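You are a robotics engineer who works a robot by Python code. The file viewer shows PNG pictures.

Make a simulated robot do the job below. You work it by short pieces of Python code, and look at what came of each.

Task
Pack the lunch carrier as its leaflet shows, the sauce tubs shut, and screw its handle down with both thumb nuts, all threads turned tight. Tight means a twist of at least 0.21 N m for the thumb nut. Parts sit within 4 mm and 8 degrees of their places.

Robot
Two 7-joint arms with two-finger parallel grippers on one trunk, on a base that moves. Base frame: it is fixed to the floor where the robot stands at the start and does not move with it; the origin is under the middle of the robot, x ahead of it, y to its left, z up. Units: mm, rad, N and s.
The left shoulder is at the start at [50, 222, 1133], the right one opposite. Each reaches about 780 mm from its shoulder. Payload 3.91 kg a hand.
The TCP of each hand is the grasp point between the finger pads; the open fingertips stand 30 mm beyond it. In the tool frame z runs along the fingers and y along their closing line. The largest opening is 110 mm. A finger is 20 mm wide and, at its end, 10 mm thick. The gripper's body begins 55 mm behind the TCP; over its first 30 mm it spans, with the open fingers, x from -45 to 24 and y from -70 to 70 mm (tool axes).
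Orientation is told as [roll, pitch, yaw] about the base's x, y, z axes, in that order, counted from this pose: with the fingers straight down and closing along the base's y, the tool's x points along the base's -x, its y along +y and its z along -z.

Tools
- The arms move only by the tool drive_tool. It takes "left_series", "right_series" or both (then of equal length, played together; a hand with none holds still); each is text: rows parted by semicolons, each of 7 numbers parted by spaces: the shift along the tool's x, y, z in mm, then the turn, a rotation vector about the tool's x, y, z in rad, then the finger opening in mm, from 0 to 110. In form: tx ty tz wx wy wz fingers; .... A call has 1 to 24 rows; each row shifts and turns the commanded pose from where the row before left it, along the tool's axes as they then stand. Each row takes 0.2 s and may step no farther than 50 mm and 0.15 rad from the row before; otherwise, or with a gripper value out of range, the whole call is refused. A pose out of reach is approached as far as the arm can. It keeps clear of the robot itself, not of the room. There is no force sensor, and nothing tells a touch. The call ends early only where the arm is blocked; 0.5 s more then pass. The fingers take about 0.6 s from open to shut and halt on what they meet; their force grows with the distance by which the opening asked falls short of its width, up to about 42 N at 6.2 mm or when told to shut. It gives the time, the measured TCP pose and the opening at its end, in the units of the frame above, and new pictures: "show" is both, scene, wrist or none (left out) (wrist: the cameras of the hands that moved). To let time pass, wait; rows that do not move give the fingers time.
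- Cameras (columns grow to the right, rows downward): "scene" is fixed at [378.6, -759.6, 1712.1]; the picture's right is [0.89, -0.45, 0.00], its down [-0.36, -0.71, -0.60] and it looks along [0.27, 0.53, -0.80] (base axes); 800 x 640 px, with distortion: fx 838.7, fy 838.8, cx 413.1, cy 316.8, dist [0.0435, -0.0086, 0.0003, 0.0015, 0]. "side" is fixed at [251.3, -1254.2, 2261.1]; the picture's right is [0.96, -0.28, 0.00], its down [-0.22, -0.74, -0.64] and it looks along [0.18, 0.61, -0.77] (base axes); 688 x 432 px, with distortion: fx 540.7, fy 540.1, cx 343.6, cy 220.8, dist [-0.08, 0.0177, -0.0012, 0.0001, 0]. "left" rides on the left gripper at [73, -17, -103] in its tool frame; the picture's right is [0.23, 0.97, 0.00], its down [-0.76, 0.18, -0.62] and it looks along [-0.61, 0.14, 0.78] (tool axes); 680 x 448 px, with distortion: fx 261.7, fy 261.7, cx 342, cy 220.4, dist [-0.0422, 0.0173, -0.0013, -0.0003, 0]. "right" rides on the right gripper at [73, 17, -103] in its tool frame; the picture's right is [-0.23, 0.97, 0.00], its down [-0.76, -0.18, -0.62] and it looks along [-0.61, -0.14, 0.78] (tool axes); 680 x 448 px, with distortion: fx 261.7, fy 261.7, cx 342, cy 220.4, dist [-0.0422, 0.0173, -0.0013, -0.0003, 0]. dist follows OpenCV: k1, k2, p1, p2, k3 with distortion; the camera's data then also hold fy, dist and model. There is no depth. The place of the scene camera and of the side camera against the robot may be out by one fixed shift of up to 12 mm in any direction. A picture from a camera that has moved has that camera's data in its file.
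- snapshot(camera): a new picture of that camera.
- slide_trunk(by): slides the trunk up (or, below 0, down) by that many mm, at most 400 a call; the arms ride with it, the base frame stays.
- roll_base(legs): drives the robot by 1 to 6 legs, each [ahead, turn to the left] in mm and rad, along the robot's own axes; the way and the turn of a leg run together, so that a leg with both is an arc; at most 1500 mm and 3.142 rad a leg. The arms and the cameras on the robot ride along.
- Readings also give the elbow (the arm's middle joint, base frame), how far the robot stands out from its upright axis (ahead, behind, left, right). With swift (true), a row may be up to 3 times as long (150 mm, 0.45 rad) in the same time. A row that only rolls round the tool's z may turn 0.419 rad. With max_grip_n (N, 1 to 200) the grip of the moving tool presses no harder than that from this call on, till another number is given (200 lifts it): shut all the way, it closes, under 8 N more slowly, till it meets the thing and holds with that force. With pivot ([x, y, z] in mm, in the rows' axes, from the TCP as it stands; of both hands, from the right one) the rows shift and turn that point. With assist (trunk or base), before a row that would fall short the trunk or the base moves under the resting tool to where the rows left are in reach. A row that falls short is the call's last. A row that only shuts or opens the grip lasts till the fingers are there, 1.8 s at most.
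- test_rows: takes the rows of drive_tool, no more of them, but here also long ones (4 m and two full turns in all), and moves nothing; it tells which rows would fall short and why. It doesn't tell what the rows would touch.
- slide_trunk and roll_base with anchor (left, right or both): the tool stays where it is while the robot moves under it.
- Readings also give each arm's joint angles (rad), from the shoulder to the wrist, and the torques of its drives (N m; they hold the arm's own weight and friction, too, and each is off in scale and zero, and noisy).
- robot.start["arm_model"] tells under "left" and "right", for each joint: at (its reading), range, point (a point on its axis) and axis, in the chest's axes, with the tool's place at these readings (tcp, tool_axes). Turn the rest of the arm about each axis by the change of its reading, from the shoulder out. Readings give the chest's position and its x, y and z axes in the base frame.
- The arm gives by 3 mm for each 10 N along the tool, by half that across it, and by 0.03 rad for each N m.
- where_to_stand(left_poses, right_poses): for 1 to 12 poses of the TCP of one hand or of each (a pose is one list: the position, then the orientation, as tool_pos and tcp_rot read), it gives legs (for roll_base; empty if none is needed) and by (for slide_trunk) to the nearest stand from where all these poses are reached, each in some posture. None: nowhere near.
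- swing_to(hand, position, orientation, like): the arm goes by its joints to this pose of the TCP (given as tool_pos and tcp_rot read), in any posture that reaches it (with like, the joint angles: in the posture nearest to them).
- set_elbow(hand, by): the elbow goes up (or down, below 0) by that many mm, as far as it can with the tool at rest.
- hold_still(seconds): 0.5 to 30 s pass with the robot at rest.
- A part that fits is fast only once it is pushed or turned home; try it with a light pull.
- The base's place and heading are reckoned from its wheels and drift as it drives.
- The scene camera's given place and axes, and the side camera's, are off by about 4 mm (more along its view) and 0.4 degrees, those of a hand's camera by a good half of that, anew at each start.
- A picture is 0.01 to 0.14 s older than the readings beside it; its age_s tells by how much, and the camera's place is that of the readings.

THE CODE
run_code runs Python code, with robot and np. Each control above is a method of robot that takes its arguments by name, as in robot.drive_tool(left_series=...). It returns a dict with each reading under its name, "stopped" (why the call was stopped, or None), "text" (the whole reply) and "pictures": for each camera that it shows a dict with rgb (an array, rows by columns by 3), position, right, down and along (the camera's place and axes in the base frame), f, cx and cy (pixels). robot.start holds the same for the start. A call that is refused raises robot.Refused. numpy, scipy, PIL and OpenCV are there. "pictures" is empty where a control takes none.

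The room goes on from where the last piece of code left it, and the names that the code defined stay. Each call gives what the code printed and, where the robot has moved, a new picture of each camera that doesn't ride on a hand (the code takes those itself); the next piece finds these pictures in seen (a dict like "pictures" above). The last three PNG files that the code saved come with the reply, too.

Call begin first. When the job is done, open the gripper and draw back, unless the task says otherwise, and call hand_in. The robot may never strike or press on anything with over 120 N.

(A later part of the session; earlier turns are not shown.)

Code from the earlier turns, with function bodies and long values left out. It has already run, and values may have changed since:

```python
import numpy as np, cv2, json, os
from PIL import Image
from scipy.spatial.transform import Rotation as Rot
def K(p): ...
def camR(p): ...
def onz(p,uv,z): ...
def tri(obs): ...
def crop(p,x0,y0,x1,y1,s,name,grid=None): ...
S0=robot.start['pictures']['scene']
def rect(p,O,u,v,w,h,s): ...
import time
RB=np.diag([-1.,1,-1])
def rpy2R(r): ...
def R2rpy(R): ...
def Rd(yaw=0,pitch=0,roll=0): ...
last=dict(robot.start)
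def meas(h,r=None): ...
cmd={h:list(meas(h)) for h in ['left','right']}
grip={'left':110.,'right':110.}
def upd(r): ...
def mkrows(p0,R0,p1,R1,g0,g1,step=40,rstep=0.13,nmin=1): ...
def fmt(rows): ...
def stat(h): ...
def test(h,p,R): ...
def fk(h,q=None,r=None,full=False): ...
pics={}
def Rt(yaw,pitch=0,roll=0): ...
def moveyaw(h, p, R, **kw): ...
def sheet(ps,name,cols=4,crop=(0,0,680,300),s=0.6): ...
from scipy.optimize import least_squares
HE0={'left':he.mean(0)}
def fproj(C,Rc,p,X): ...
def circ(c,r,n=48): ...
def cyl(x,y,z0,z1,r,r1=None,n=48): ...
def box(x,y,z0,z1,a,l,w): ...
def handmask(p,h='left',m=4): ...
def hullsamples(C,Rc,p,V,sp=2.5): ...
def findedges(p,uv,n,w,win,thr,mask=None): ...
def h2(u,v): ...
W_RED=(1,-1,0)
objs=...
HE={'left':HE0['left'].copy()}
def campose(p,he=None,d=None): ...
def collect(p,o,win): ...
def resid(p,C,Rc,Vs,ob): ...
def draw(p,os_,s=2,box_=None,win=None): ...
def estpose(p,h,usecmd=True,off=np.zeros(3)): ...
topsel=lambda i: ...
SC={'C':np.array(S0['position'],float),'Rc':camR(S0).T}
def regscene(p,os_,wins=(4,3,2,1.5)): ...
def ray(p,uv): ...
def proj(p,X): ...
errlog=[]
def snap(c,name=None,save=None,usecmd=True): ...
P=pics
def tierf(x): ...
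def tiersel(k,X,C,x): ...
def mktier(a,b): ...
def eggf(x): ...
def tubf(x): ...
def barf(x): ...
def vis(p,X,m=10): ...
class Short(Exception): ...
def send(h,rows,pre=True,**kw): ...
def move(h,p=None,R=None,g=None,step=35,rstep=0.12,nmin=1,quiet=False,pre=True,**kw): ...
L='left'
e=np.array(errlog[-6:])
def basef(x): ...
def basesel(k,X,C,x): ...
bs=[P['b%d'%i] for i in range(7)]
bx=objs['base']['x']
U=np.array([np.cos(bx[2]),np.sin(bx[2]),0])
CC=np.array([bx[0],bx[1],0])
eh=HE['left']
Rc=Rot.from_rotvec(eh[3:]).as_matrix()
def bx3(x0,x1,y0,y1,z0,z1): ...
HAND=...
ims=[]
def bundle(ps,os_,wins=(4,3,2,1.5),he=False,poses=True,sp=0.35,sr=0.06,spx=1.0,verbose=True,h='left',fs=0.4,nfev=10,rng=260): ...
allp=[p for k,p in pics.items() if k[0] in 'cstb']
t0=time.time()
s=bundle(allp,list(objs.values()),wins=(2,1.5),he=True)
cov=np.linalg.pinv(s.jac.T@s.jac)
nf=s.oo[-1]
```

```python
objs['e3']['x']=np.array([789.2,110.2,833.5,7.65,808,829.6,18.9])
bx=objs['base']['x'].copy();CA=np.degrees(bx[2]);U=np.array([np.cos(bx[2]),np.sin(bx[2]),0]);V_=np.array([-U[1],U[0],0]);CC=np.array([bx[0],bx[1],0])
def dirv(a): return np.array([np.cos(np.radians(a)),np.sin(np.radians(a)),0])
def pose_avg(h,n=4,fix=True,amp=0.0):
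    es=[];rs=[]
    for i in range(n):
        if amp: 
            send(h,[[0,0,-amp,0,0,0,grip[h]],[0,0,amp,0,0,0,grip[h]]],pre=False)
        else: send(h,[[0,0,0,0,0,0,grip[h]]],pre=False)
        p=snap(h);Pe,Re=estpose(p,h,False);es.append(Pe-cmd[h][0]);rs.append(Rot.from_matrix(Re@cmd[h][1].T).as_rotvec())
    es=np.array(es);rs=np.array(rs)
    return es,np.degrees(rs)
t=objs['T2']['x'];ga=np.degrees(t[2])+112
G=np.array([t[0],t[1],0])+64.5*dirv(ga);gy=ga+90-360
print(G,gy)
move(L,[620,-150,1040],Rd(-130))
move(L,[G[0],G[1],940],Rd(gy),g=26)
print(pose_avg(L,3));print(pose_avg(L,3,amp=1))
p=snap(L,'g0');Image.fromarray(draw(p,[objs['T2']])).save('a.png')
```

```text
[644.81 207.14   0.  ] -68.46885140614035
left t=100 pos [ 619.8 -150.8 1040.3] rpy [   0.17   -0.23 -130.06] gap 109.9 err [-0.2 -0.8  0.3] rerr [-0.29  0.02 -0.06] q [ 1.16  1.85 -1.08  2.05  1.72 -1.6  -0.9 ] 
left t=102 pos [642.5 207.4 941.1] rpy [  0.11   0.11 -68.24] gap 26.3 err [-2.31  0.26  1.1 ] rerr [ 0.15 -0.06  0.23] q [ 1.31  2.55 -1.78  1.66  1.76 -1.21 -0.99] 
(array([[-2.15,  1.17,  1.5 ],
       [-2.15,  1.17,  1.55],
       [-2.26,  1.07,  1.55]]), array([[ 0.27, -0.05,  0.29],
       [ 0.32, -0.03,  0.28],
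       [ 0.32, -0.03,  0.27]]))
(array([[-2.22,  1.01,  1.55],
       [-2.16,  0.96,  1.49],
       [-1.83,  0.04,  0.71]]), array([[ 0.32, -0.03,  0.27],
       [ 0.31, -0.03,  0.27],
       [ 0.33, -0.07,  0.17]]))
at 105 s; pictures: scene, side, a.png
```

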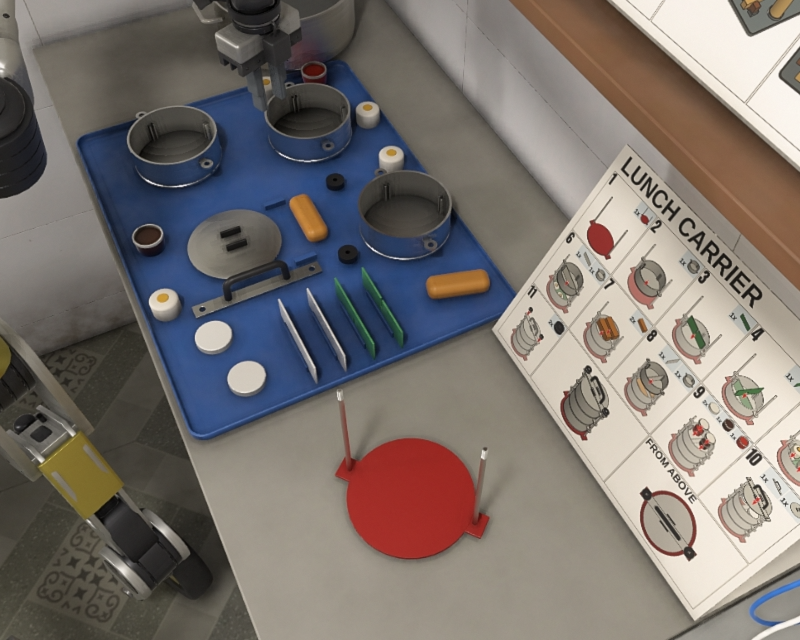

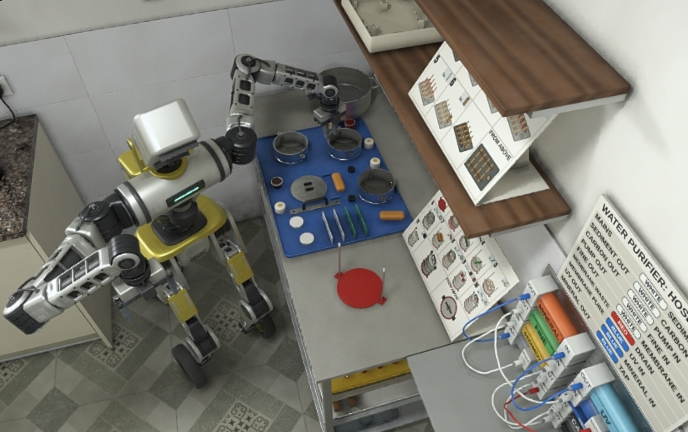

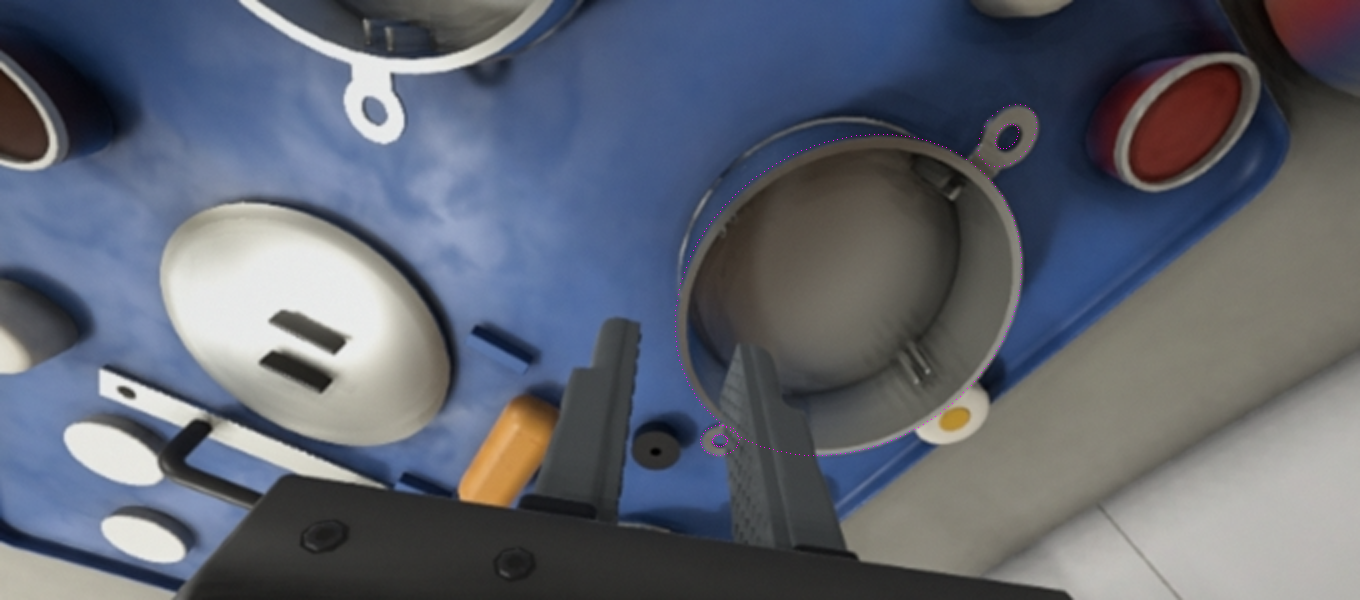

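```python
hist={'left':[],'right':[]}
def addhist(h,p=None):
    Pm,Rm=estpose(p,h,False) if p is not None else meas(h)
    hist[h].append([cmd[h][0].copy(),cmd[h][1].copy(),Pm,Rm])
def refit(h,v=True):
    H=hist[h][-60:];c=np.mean([a[0] for a in H],0)
    A=[np.array([a[i] for a in H]) for i in range(4)]
    def fun(x):
        R=Rot.from_rotvec(x[3:]).as_matrix()
        return np.r_[(((A[0]-c)@R.T+c+x[:3]-A[2])/0.65).ravel(),(np.degrees(Rot.from_matrix(R@A[1]@A[3].transpose(0,2,1)).as_rotvec())/0.15).ravel()]
    s=least_squares(fun,np.zeros(6),loss='soft_l1');R=Rot.from_rotvec(s.x[3:]).as_matrix()
    for a in hist[h]+[cmd[h]]:
        a[0]=R@(a[0]-c)+c+s.x[:3];a[1]=R@a[1]
    if v: print('refit',len(H),s.x[:3],np.degrees(s.x[3:]),'rms',np.sqrt(np.mean(s.fun**2)).round(2))
sh=e.mean(0)
for k in ['t6']+['b%d'%i for i in range(1,7)]:
    Pm,Rm=estpose(P[k],L,False);hist[L].append([P[k]['cmd'][L][0]+sh,P[k]['cmd'][L][1].copy(),Pm,Rm])
addhist(L,P['g0']);addhist(L,snap(L))
refit(L)
def go(h,p=None,R=None,free=True,**kw):
    try: move(h,p,R,**kw)
    except Short as ex:
        if str(ex)=='stopped': hist[h].clear();addhist(h)
        raise
    if free: addhist(h);refit(h,False)
go(L,[G[0],G[1],890],Rd(gy))
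go(L,[G[0],G[1],859],Rd(gy),step=15)
p=snap(L,'g1');Image.fromarray(draw(p,[objs['T2']])).save('a.png')
```

```text
refit 9 [-0.49  0.06  0.31] [0.1  0.14 0.13] rms 0.78
left t=106 pos [645.1 207.8 889.6] rpy [  0.17   0.29 -68.24] gap 26.3 err [ 0.29  0.66 -0.4 ] rerr [ 0.33 -0.05  0.23] q [ 1.37  2.48 -1.93  1.61  1.72 -1.09 -0.98] 
left t=107 pos [644.6 206.9 859.8] rpy [  0.17   0.29 -68.24] gap 26.3 err [-0.21 -0.24  0.8 ] rerr [ 0.33 -0.05  0.23] q [ 1.38  2.43 -2.05  1.57  1.74 -0.97 -0.99]
at 107 s; pictures: scene, side, a.png
```

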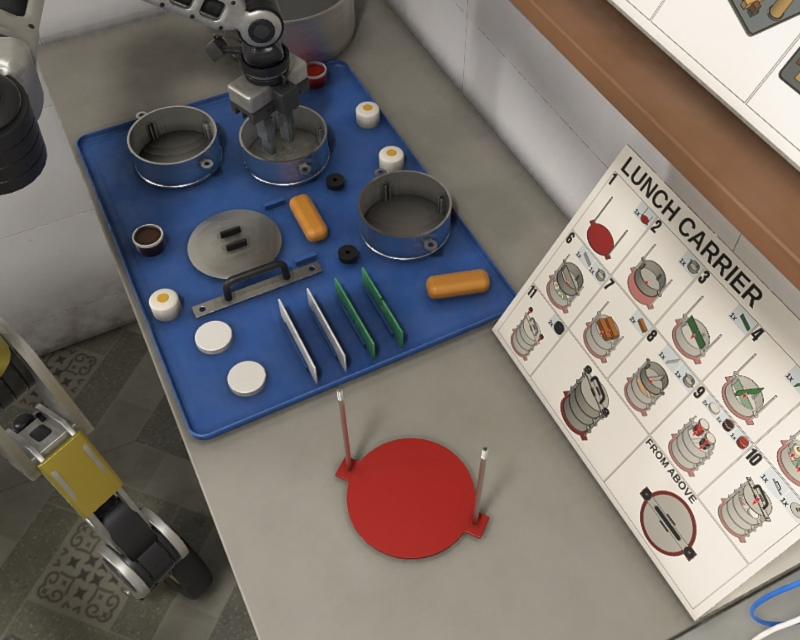

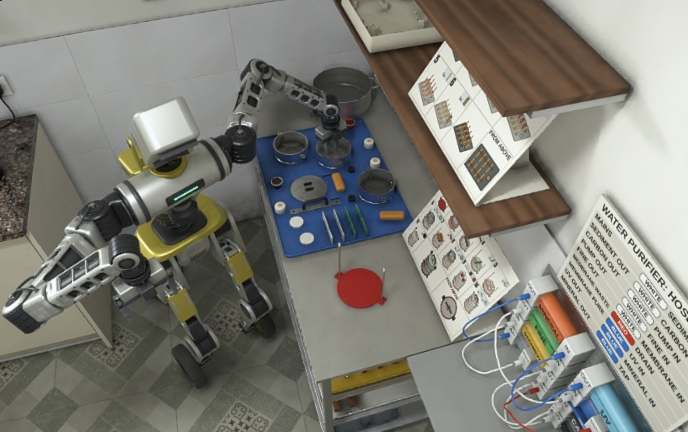

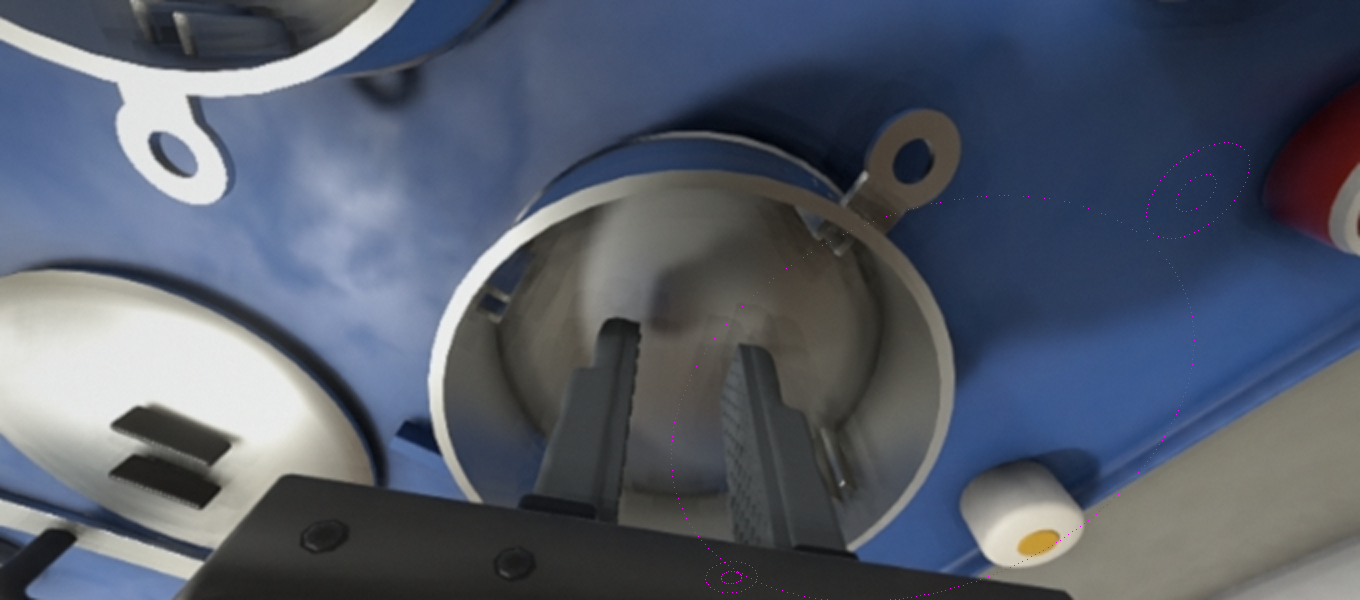

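```python
S1=seen['scene'];S1.update(SC)
go(L,[G[0],G[1],940],Rd(gy),step=20)
p=snap(L,'g2')
lug=onz(P['g1'],h2(913,160),847.2);print(lug)
o=objs['T2'];o['x'][:2]=G[:2];o['x'][2]=np.arctan2(lug[1]-G[1],lug[0]-G[0]);o['fix']=[3,4,5,6,7,8]
bundle([P['g1'],P['g2']],[o],wins=(8,5,3,1.5),poses=False);print(o['x'],np.degrees(o['x'][2]))
Image.fromarray(draw(p,objs.values())).save('a.png')
S2=snap('scene');Image.fromarray(draw(S2,objs.values(),s=3,box_=(100,40,520,420))).save('b.png')
```

```text
left t=108 pos [643.3 206.5 939.5] rpy [  0.17   0.29 -68.24] gap 26.3 err [-1.51 -0.64 -0.5 ] rerr [ 0.33 -0.05  0.23] q [ 1.24  2.52 -1.81  1.66  1.82 -1.13 -1.  ] 
[651.15 279.22 847.2 ]
n 377 median |r| 0.365 inl 0.61
[652.5  199.86   1.58 856.63  66.15 847.03  79.     9.28   3.66] 90.78850268821853
at 108 s; pictures: scene, side, a.png, b.png
```

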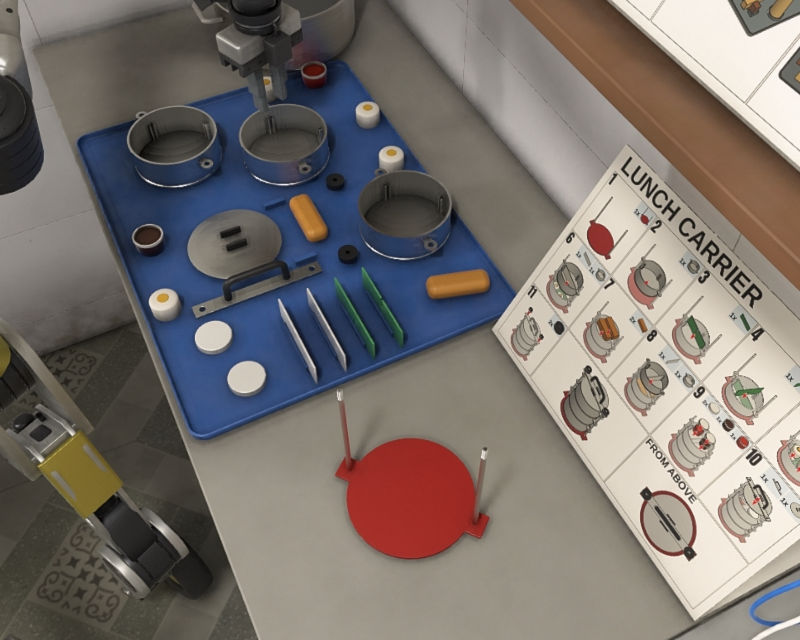

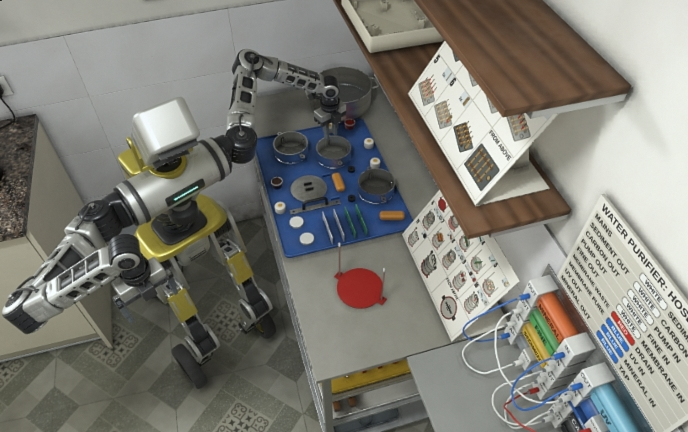

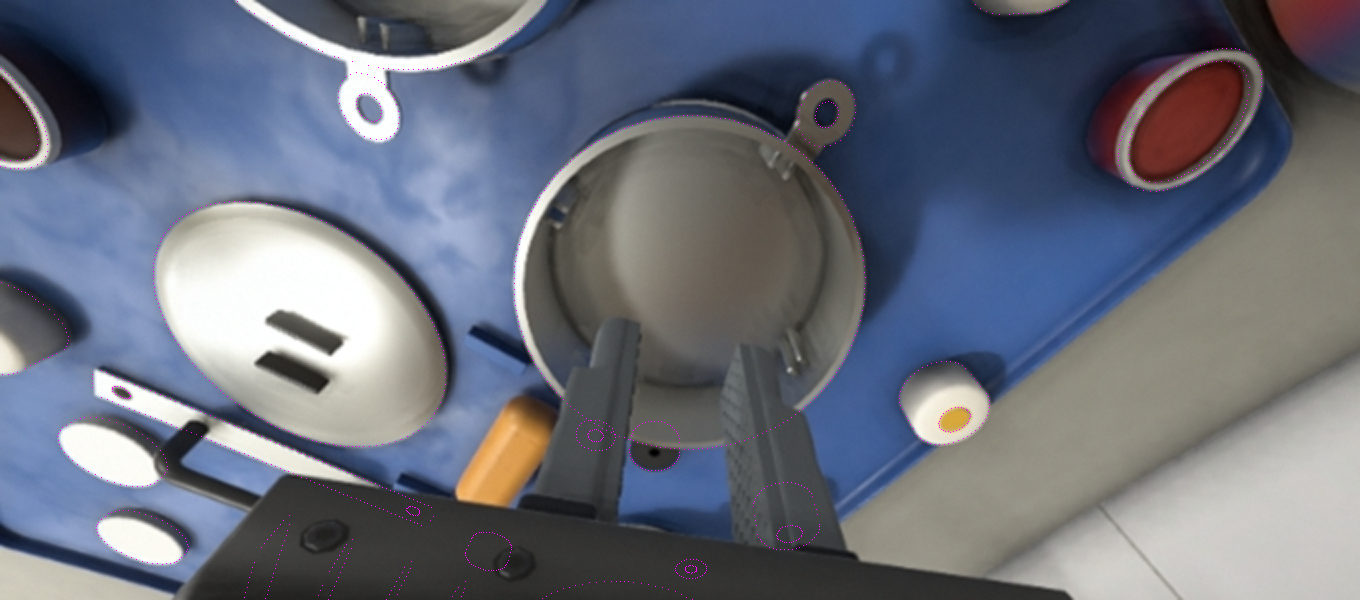

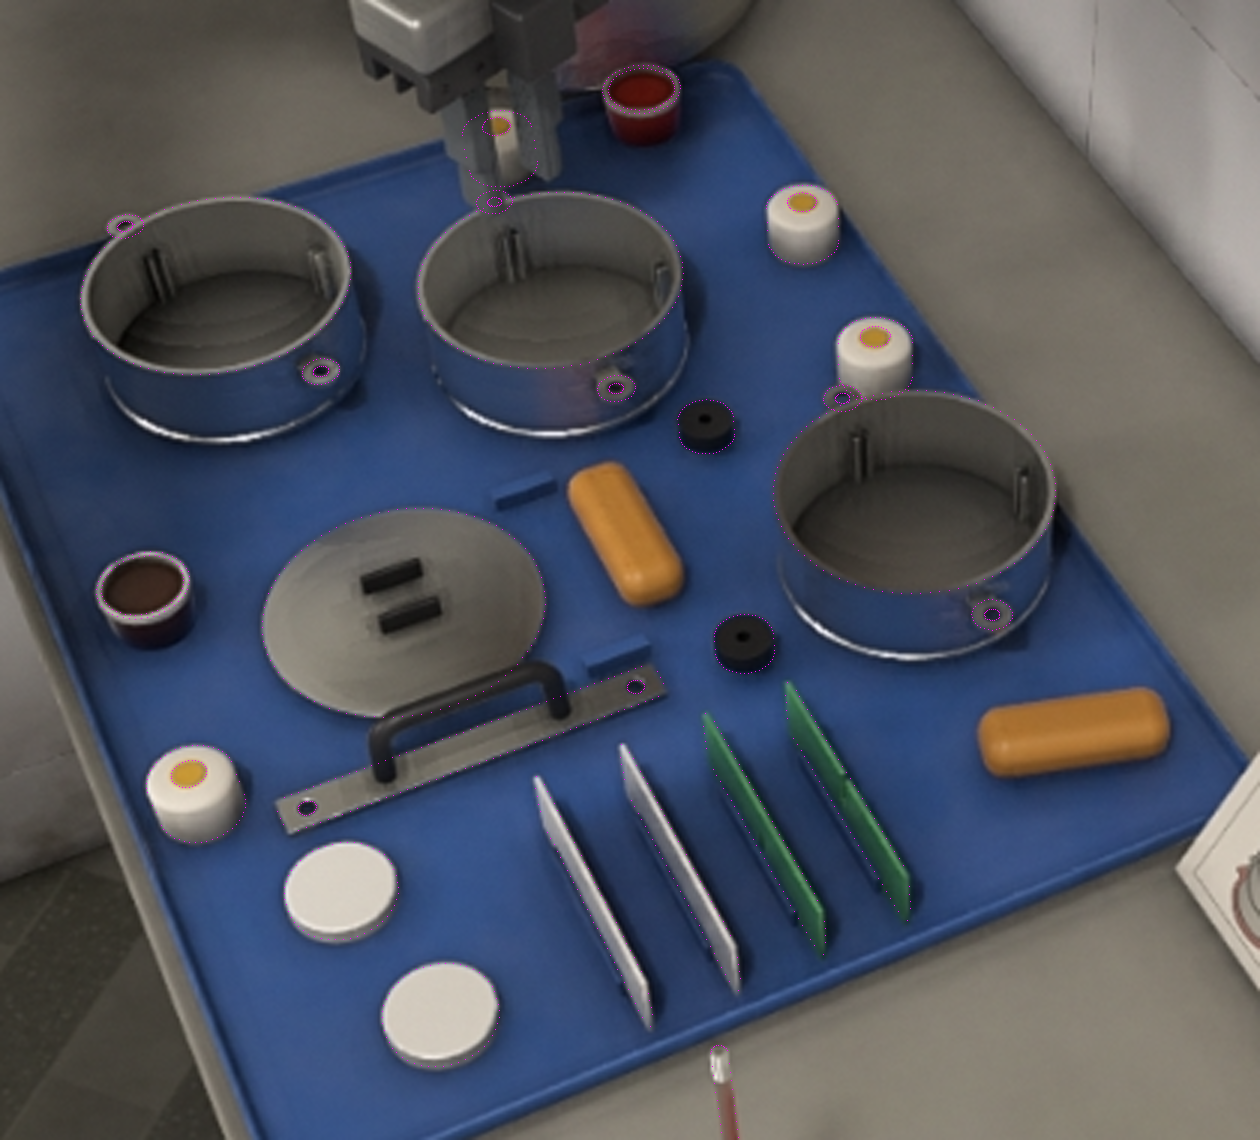

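```python
t=objs['T2']['x'];ga=np.degrees(t[2])+112
G=np.array([t[0],t[1],0])+64.5*dirv(ga);gy=ga+90-360
print(G,gy)
go(L,[G[0],G[1],900],Rd(gy))
go(L,[G[0],G[1],889],Rd(gy))
p=snap(L,'g3');old=o['x'].copy()
bundle([p],[o],wins=(4,2,1.5),poses=False);print(o['x']-old)
Image.fromarray(draw(p,[o])).save('a.png')
```

```text
[593.04 174.88   0.  ] -67.2114973117815
left t=109 pos [592.4 175.5 899.6] rpy [ -0.06   0.   -67.38] gap 26.3 err [-0.64  0.62 -0.4 ] rerr [-0.02  0.05 -0.17] q [ 1.07  2.54 -1.96  1.9   1.83 -0.83 -0.86] 
left t=110 pos [592.3 174.9 888.7] rpy [ -0.11   0.11 -67.38] gap 26.3 err [-0.74  0.02 -0.3 ] rerr [ 0.06  0.15 -0.17] q [ 1.06  2.51 -1.99  1.89  1.84 -0.79 -0.86] 
n 228 median |r| 0.164 inl 0.96
[0.3  0.23 0.   0.   0.   0.   0.   0.   0.  ]
at 110 s; pictures: scene, side, a.png
```

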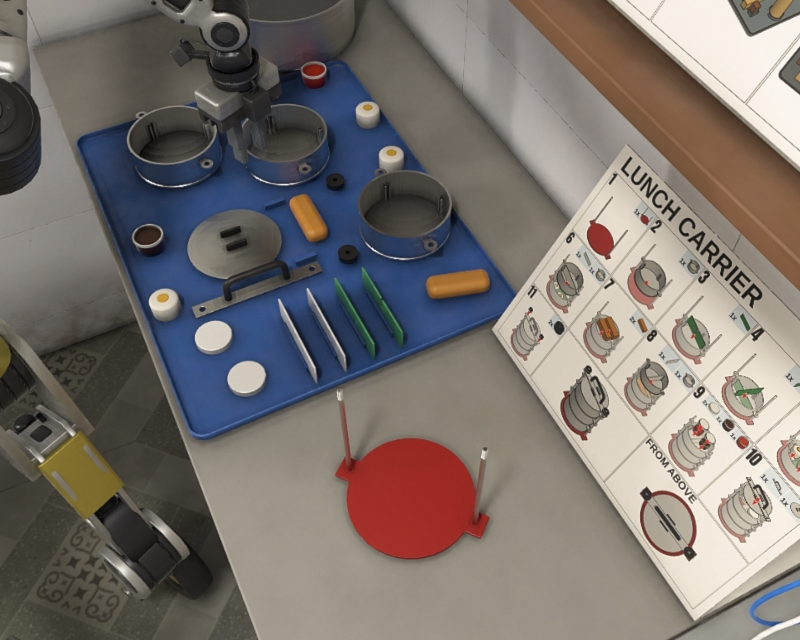

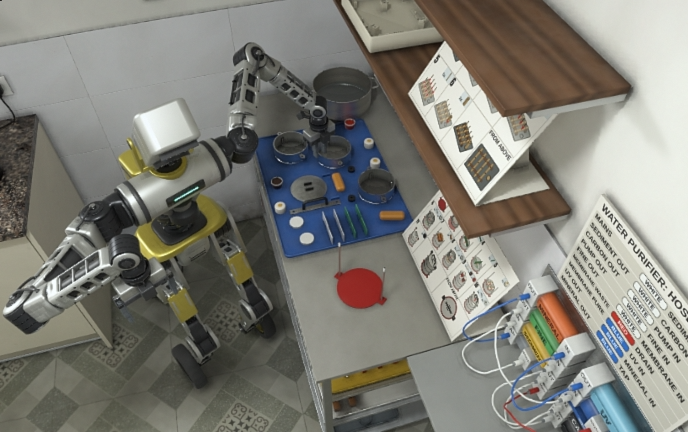

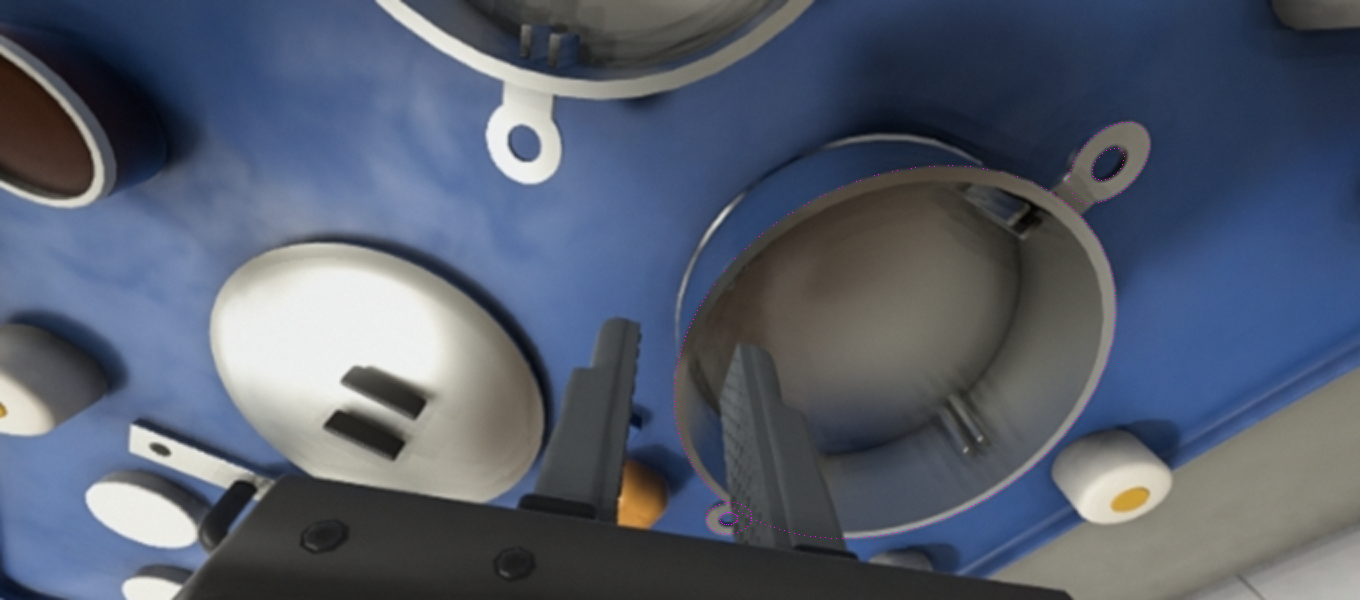

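```python
def setgrip(h,g,**kw):
    grip[h]=g;upd(robot.drive_tool(**{h+'_series':fmt([[0,0,0,0,0,0,g]])},**kw));print('gap',last[h+'_finger_gap'],last['stopped'] or '')
go(L,[G[0],G[1],859],Rd(gy),step=15)
p=snap(L,'g4');old=o['x'].copy()
bundle([p],[o],wins=(4,2,1.5),poses=False);print(o['x']-old)
assert np.abs(o['x']-old).max()<2
setgrip(L,0)
p=snap(L,'g5');bundle([p],[o],wins=(4,2,1.5),poses=False);print(o['x']-old)
go(L,[G[0]+15,G[1]-10,930],Rd(gy),step=15,free=False)
p=snap(L,'g6','a.png')
```

```text
left t=110 pos [593.2 175.8 857.7] rpy [ -0.11   0.   -67.38] gap 26.3 err [ 0.16  0.92 -1.3 ] rerr [-0.04  0.11 -0.17] q [ 1.03  2.42 -2.08  1.85  1.86 -0.66 -0.86] 
n 193 median |r| 0.454 inl 0.58
[-0.68  0.46  0.    0.    0.    0.    0.    0.    0.  ]
gap 4.1 
n 157 median |r| 0.366 inl 0.81
[-1.32 -1.02 -0.02  0.    0.    0.    0.    0.    0.  ]
left t=112 pos [607.  164.1 930. ] rpy [ -0.29  -0.06 -67.44] gap 4.1 err [-1.04 -0.78  0.  ] rerr [-0.16  0.24 -0.23] q [ 0.95  2.53 -1.84  1.9   1.97 -0.85 -0.9 ]
at 113 s; pictures: scene, side, a.png
```

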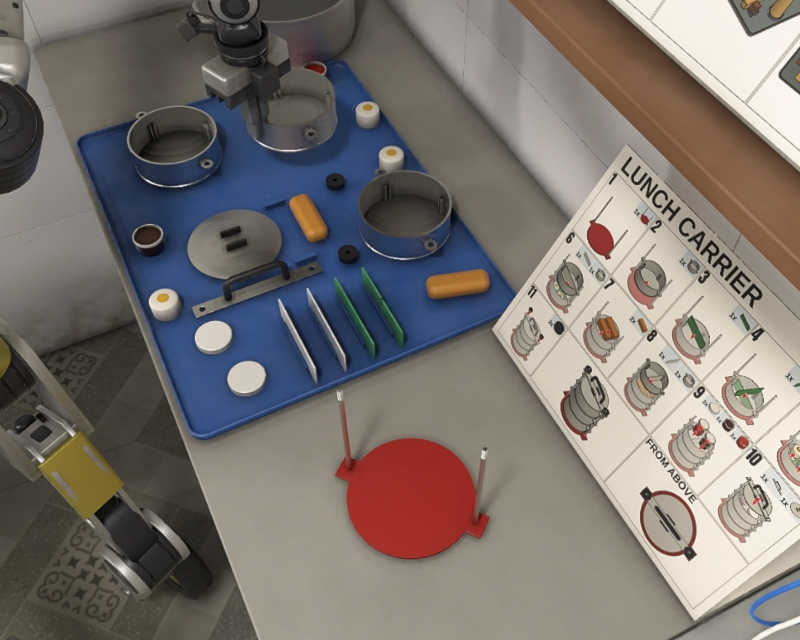

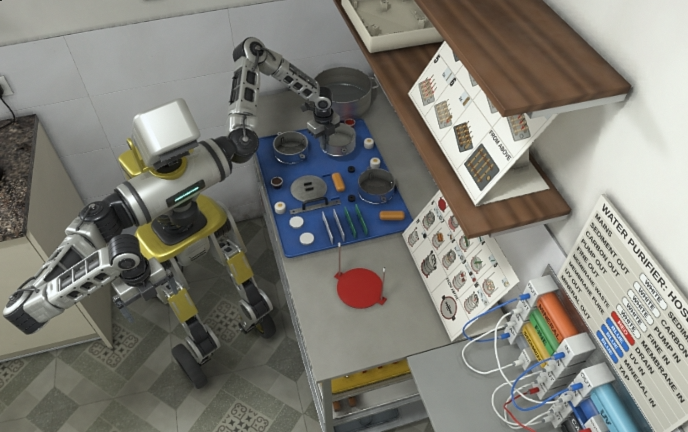

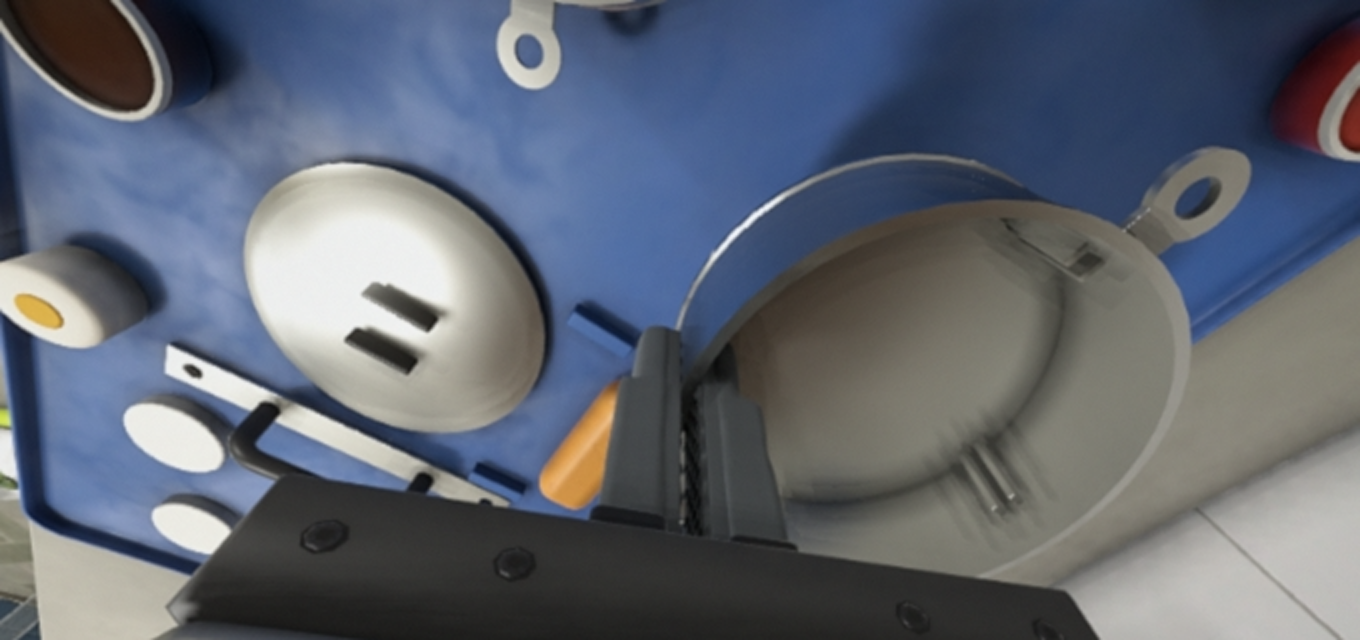

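```python
def inhand(p,est=None,h='left'):
    q={k:v for k,v in p.items() if k not in('hand','est','d')}
    if p.get('hand')==h:
        e=HE[h];q['C']=RB@e[:3];q['Rc']=RB@Rot.from_rotvec(e[3:]).as_matrix()
    else:
        Pp,R=est;F=R@RB;C,Rc=campose(p);q['C']=F.T@(C-Pp);q['Rc']=F.T@Rc
    return q
def T6(x): return Rot.from_rotvec([x[3],x[4],0]).as_matrix()@Rot.from_rotvec([0,0,x[5]]).as_matrix()
def rigid(parts,x0,w,thr=6,sel=None,**kw):
    def f(x):
        R=T6(x);return [V@R.T+x[:3] for V in parts]
    o=dict(x=np.array(x0,float),f=f,w=w,thr=thr,**kw)
    if sel: o['sel']=lambda k,X,C,x: sel(k,(X-x[:3])@T6(x),(C-x[:3])@T6(x))
    return o
TIER=[circ((0,0,0),66.1,96),circ((0,0,0),63.0,96)]+[cyl(s*79,0,-12.2,-9.3,9.25,n=32) for s in(1,-1)]+[circ((s*79,0,-9.3),4.0,24) for s in(1,-1)]
def tsel(k,X,C):
    if k==0: return np.abs(X[:,1])>10
    if k in(2,3): return (np.abs(X[:,0])>75)&(X[:,2]>-9.4)
    return np.ones(len(X),bool)
def mkt(x): return rigid(TIER,x,None,5,tsel)
go(L,[620,0,1000],Rd(-120),free=False);i1=snap(L)
go(L,[620,-150,1075],Rd(-200),free=False);i2=snap(L);j2=snap('scene')
TG=CC+64.5*dirv(CA+180-68);TY=CA+180-68+90-360;print(TG,TY)
go(L,[TG[0],TG[1],1050],Rd(TY),free=False);i3=snap(L);j3=snap('scene')
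ih=mkt([0,64.5,-2.4,0,0,np.radians(158)])
qs=[inhand(p) for p in [P['g6'],i1,i2,i3]]
bundle(qs,[ih],wins=(4,2,1.5,1),poses=False);print(ih['x'][:3],np.degrees(ih['x'][3:]))
sheet([draw(q,[ih],s=3,box_=(320,50,660,300)) for q in qs],'a.png',cols=2,s=.8)
sheet([draw(inhand(j,i['est']),[ih],s=4,box_=b) for i,j,b in [(i2,j2,(260,150,480,370)),(i3,j3,(320,280,540,500))]],'b.png',cols=2,s=1)
```

```text
left t=115 pos [ 619.6    1.3 1000.4] rpy [   0.      0.06 -120.26] gap 4.1 err [-0.4  1.3  0.4] rerr [ 0.05 -0.03 -0.26] q [ 0.85  2.4  -1.3   2.12  1.91 -1.11 -1.24] 
left t=117 pos [ 618.8 -149.3 1073.4] rpy [ -0.06  -0.23 159.97] gap 4.1 err [-1.2  0.7 -1.6] rerr [ 0.13  0.2  -0.03] q [ 0.79  1.94 -0.68  2.01  1.87 -1.59 -2.15] 
[ 597.41 -336.11    0.  ] -209.93100417862053
left t=119 pos [ 596.5 -335.6 1051.1] rpy [ -0.23   0.29 150.  ] gap 4.1 err [-0.91  0.51  1.1 ] rerr [ 0.06 -0.36 -0.07] q [ 1.22  1.1  -0.87  1.68  1.44 -1.96 -2.02] 
n 1037 median |r| 0.225 inl 0.93
[ 0.7  63.56 -2.4 ] [ -0.21   0.26 157.21]
at 119 s; pictures: scene, side, a.png, b.png
```

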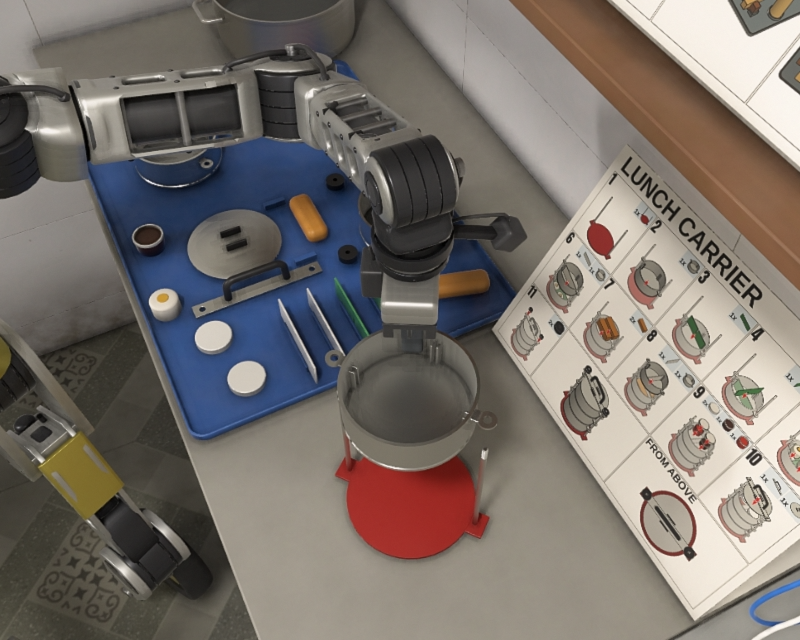

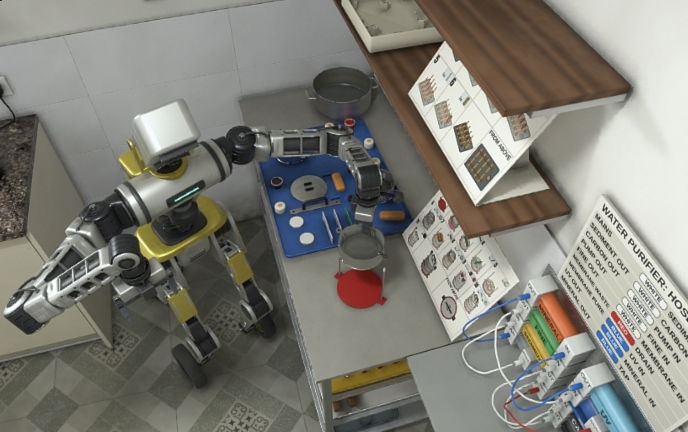

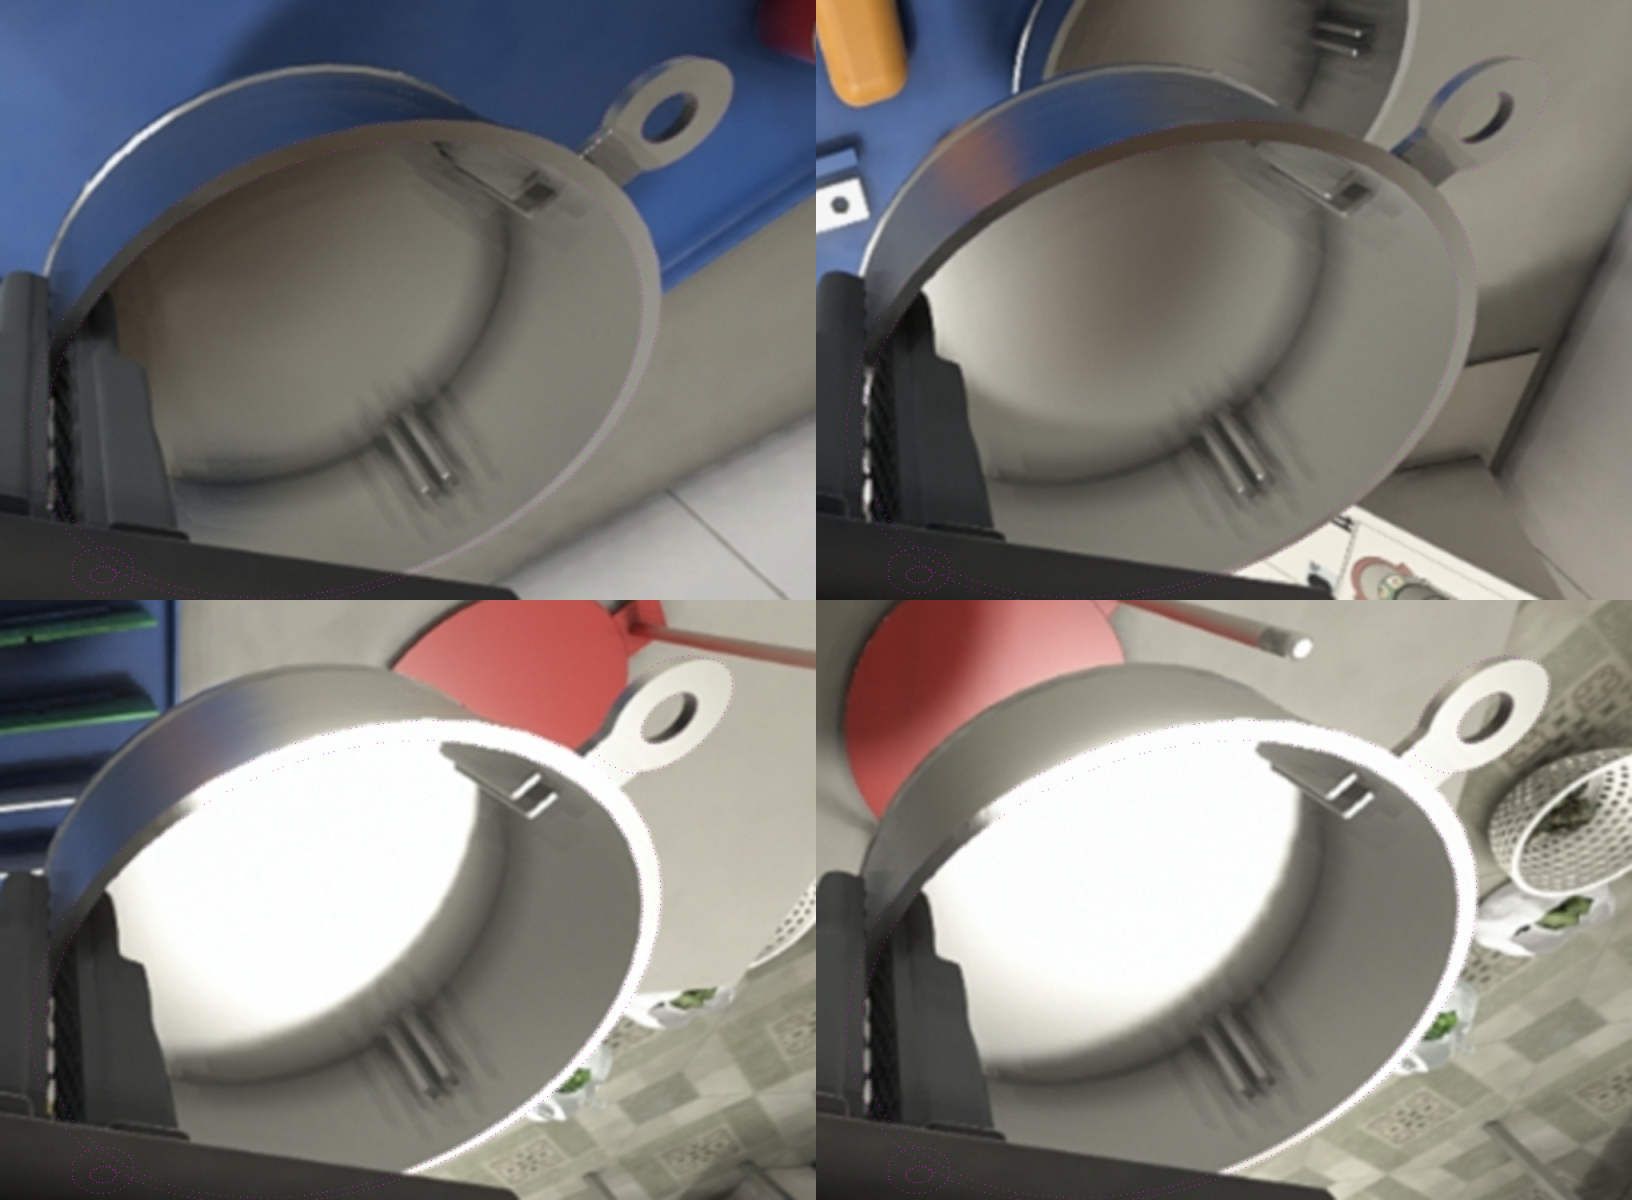

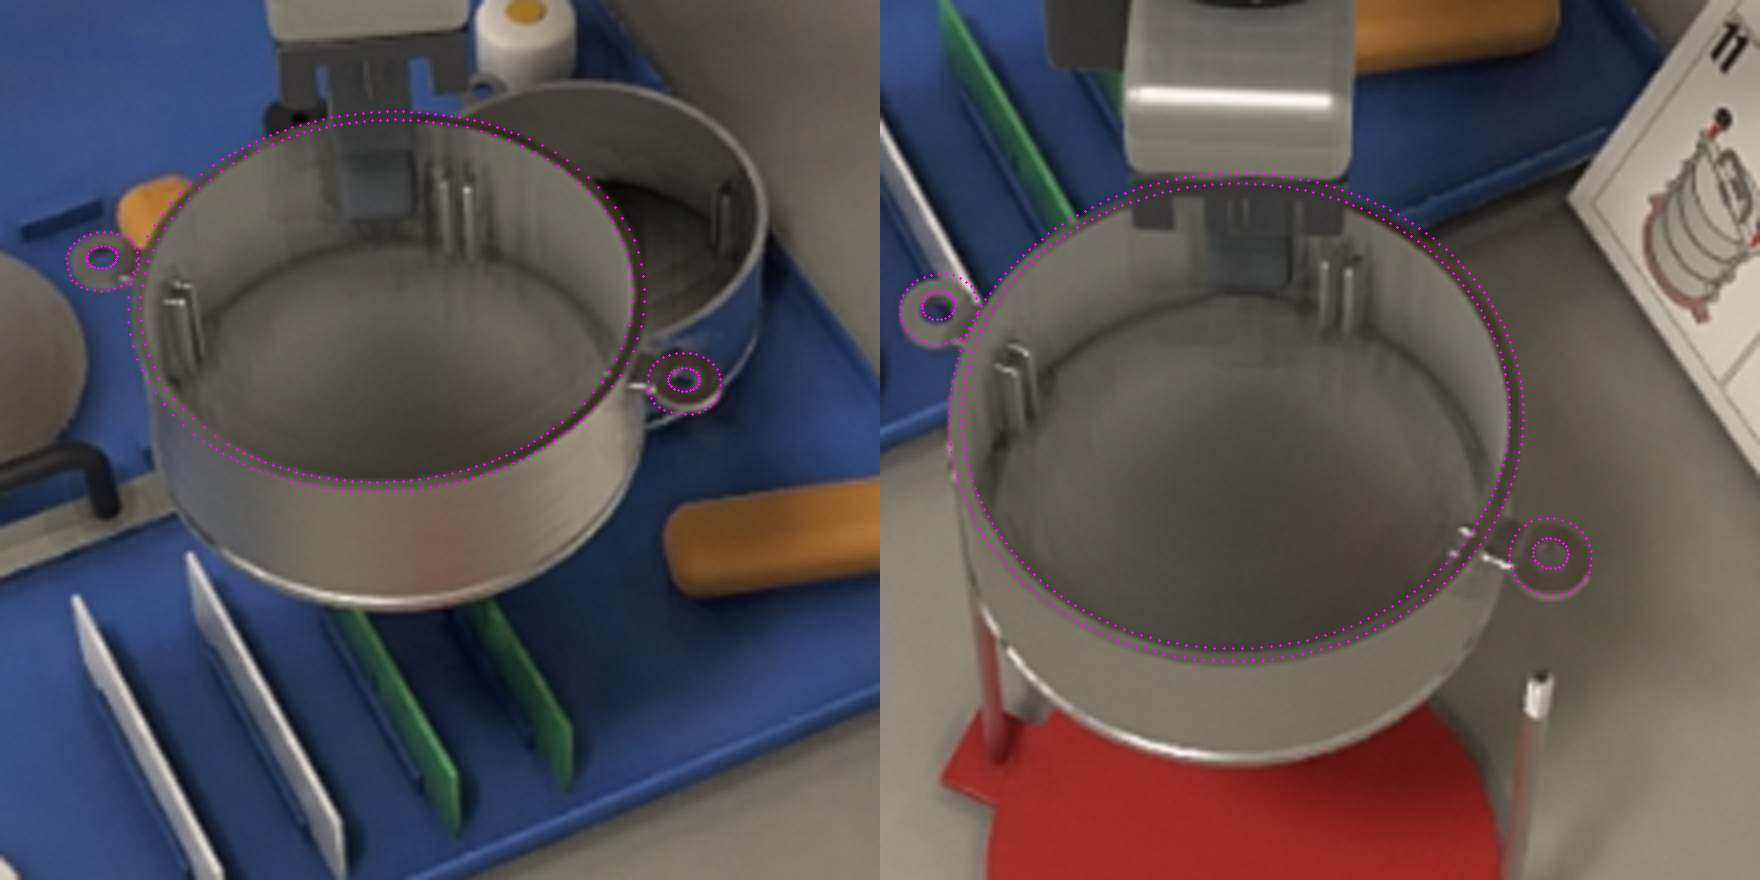

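```python
def toolfor(x,pos,ang,level=False):
    # tool pose which puts the in-hand frame x at pos with heading ang (deg)
    Ro=Rot.from_euler('z',ang,degrees=True).as_matrix()
    F=Ro@(T6(x) if level else Rot.from_rotvec([0,0,x[5]]).as_matrix()).T
    return np.array(pos,float)-F@x[:3],F@RB
def objworld(x,est):
    F=est[1]@RB;R=F@T6(x);return est[0]+F@x[:3],R
Pt,Rtt=toolfor(ih['x'],CC+[0,0,982+12.2],CA)
go(L,Pt+[0,0,20],Rtt,free=False)
go(L,Pt,Rtt,free=False,step=8)
def rodview(name='a.png',extra=[],z=979):
    p=snap(L);j=snap('scene');ims=[]
    for q in [p,j]:
        for s in(1,-1):
            u=proj(q,CC+s*79*U+[0,0,z])[0].astype(int)
            if q is p and not vis(q,CC+s*79*U+[0,0,z]): continue
            r=36 if q is p else 18
            u=np.clip(u,r,None)
            ims.append(draw(q,extra,s=int(504/(2*r)),box_=(u[0]-r,u[1]-r,u[0]+r,u[1]+r)))
    sheet(ims,name,cols=len(ims),s=1);return p,j
def ihworld(o,est):
    F=est[1]@RB;return dict(x=[0],f=lambda x:[V@F.T+est[0] for V in o['f'](o['x'])])
p,j=rodview()
rodview('b.png',[objs['base'],ihworld(ih,p['est'])])
c,R=objworld(ih['x'],p['est']);print(c-CC,np.degrees(np.arctan2(R[1,0],R[0,0]))-CA)
```

```text
left t=120 pos [ 595.  -338.7 1015.6] rpy [ -0.11   0.23 150.57] gap 4.1 err [-1.78 -1.87 -1.  ] rerr [-0.01 -0.26 -0.29] q [ 1.17  1.13 -0.95  1.7   1.43 -1.85 -2.01] 
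left t=121 pos [ 595.1 -336.4  996.5] rpy [  0.     0.06 150.92] gap 4.1 err [-1.68  0.43 -0.1 ] rerr [-0.03 -0.05  0.05] q [ 1.12  1.14 -0.95  1.71  1.41 -1.79 -2.01] 
[ -0.64   0.54 993.92] 0.0362831774044281
at 121 s; pictures: scene, side, a.png, b.png
```

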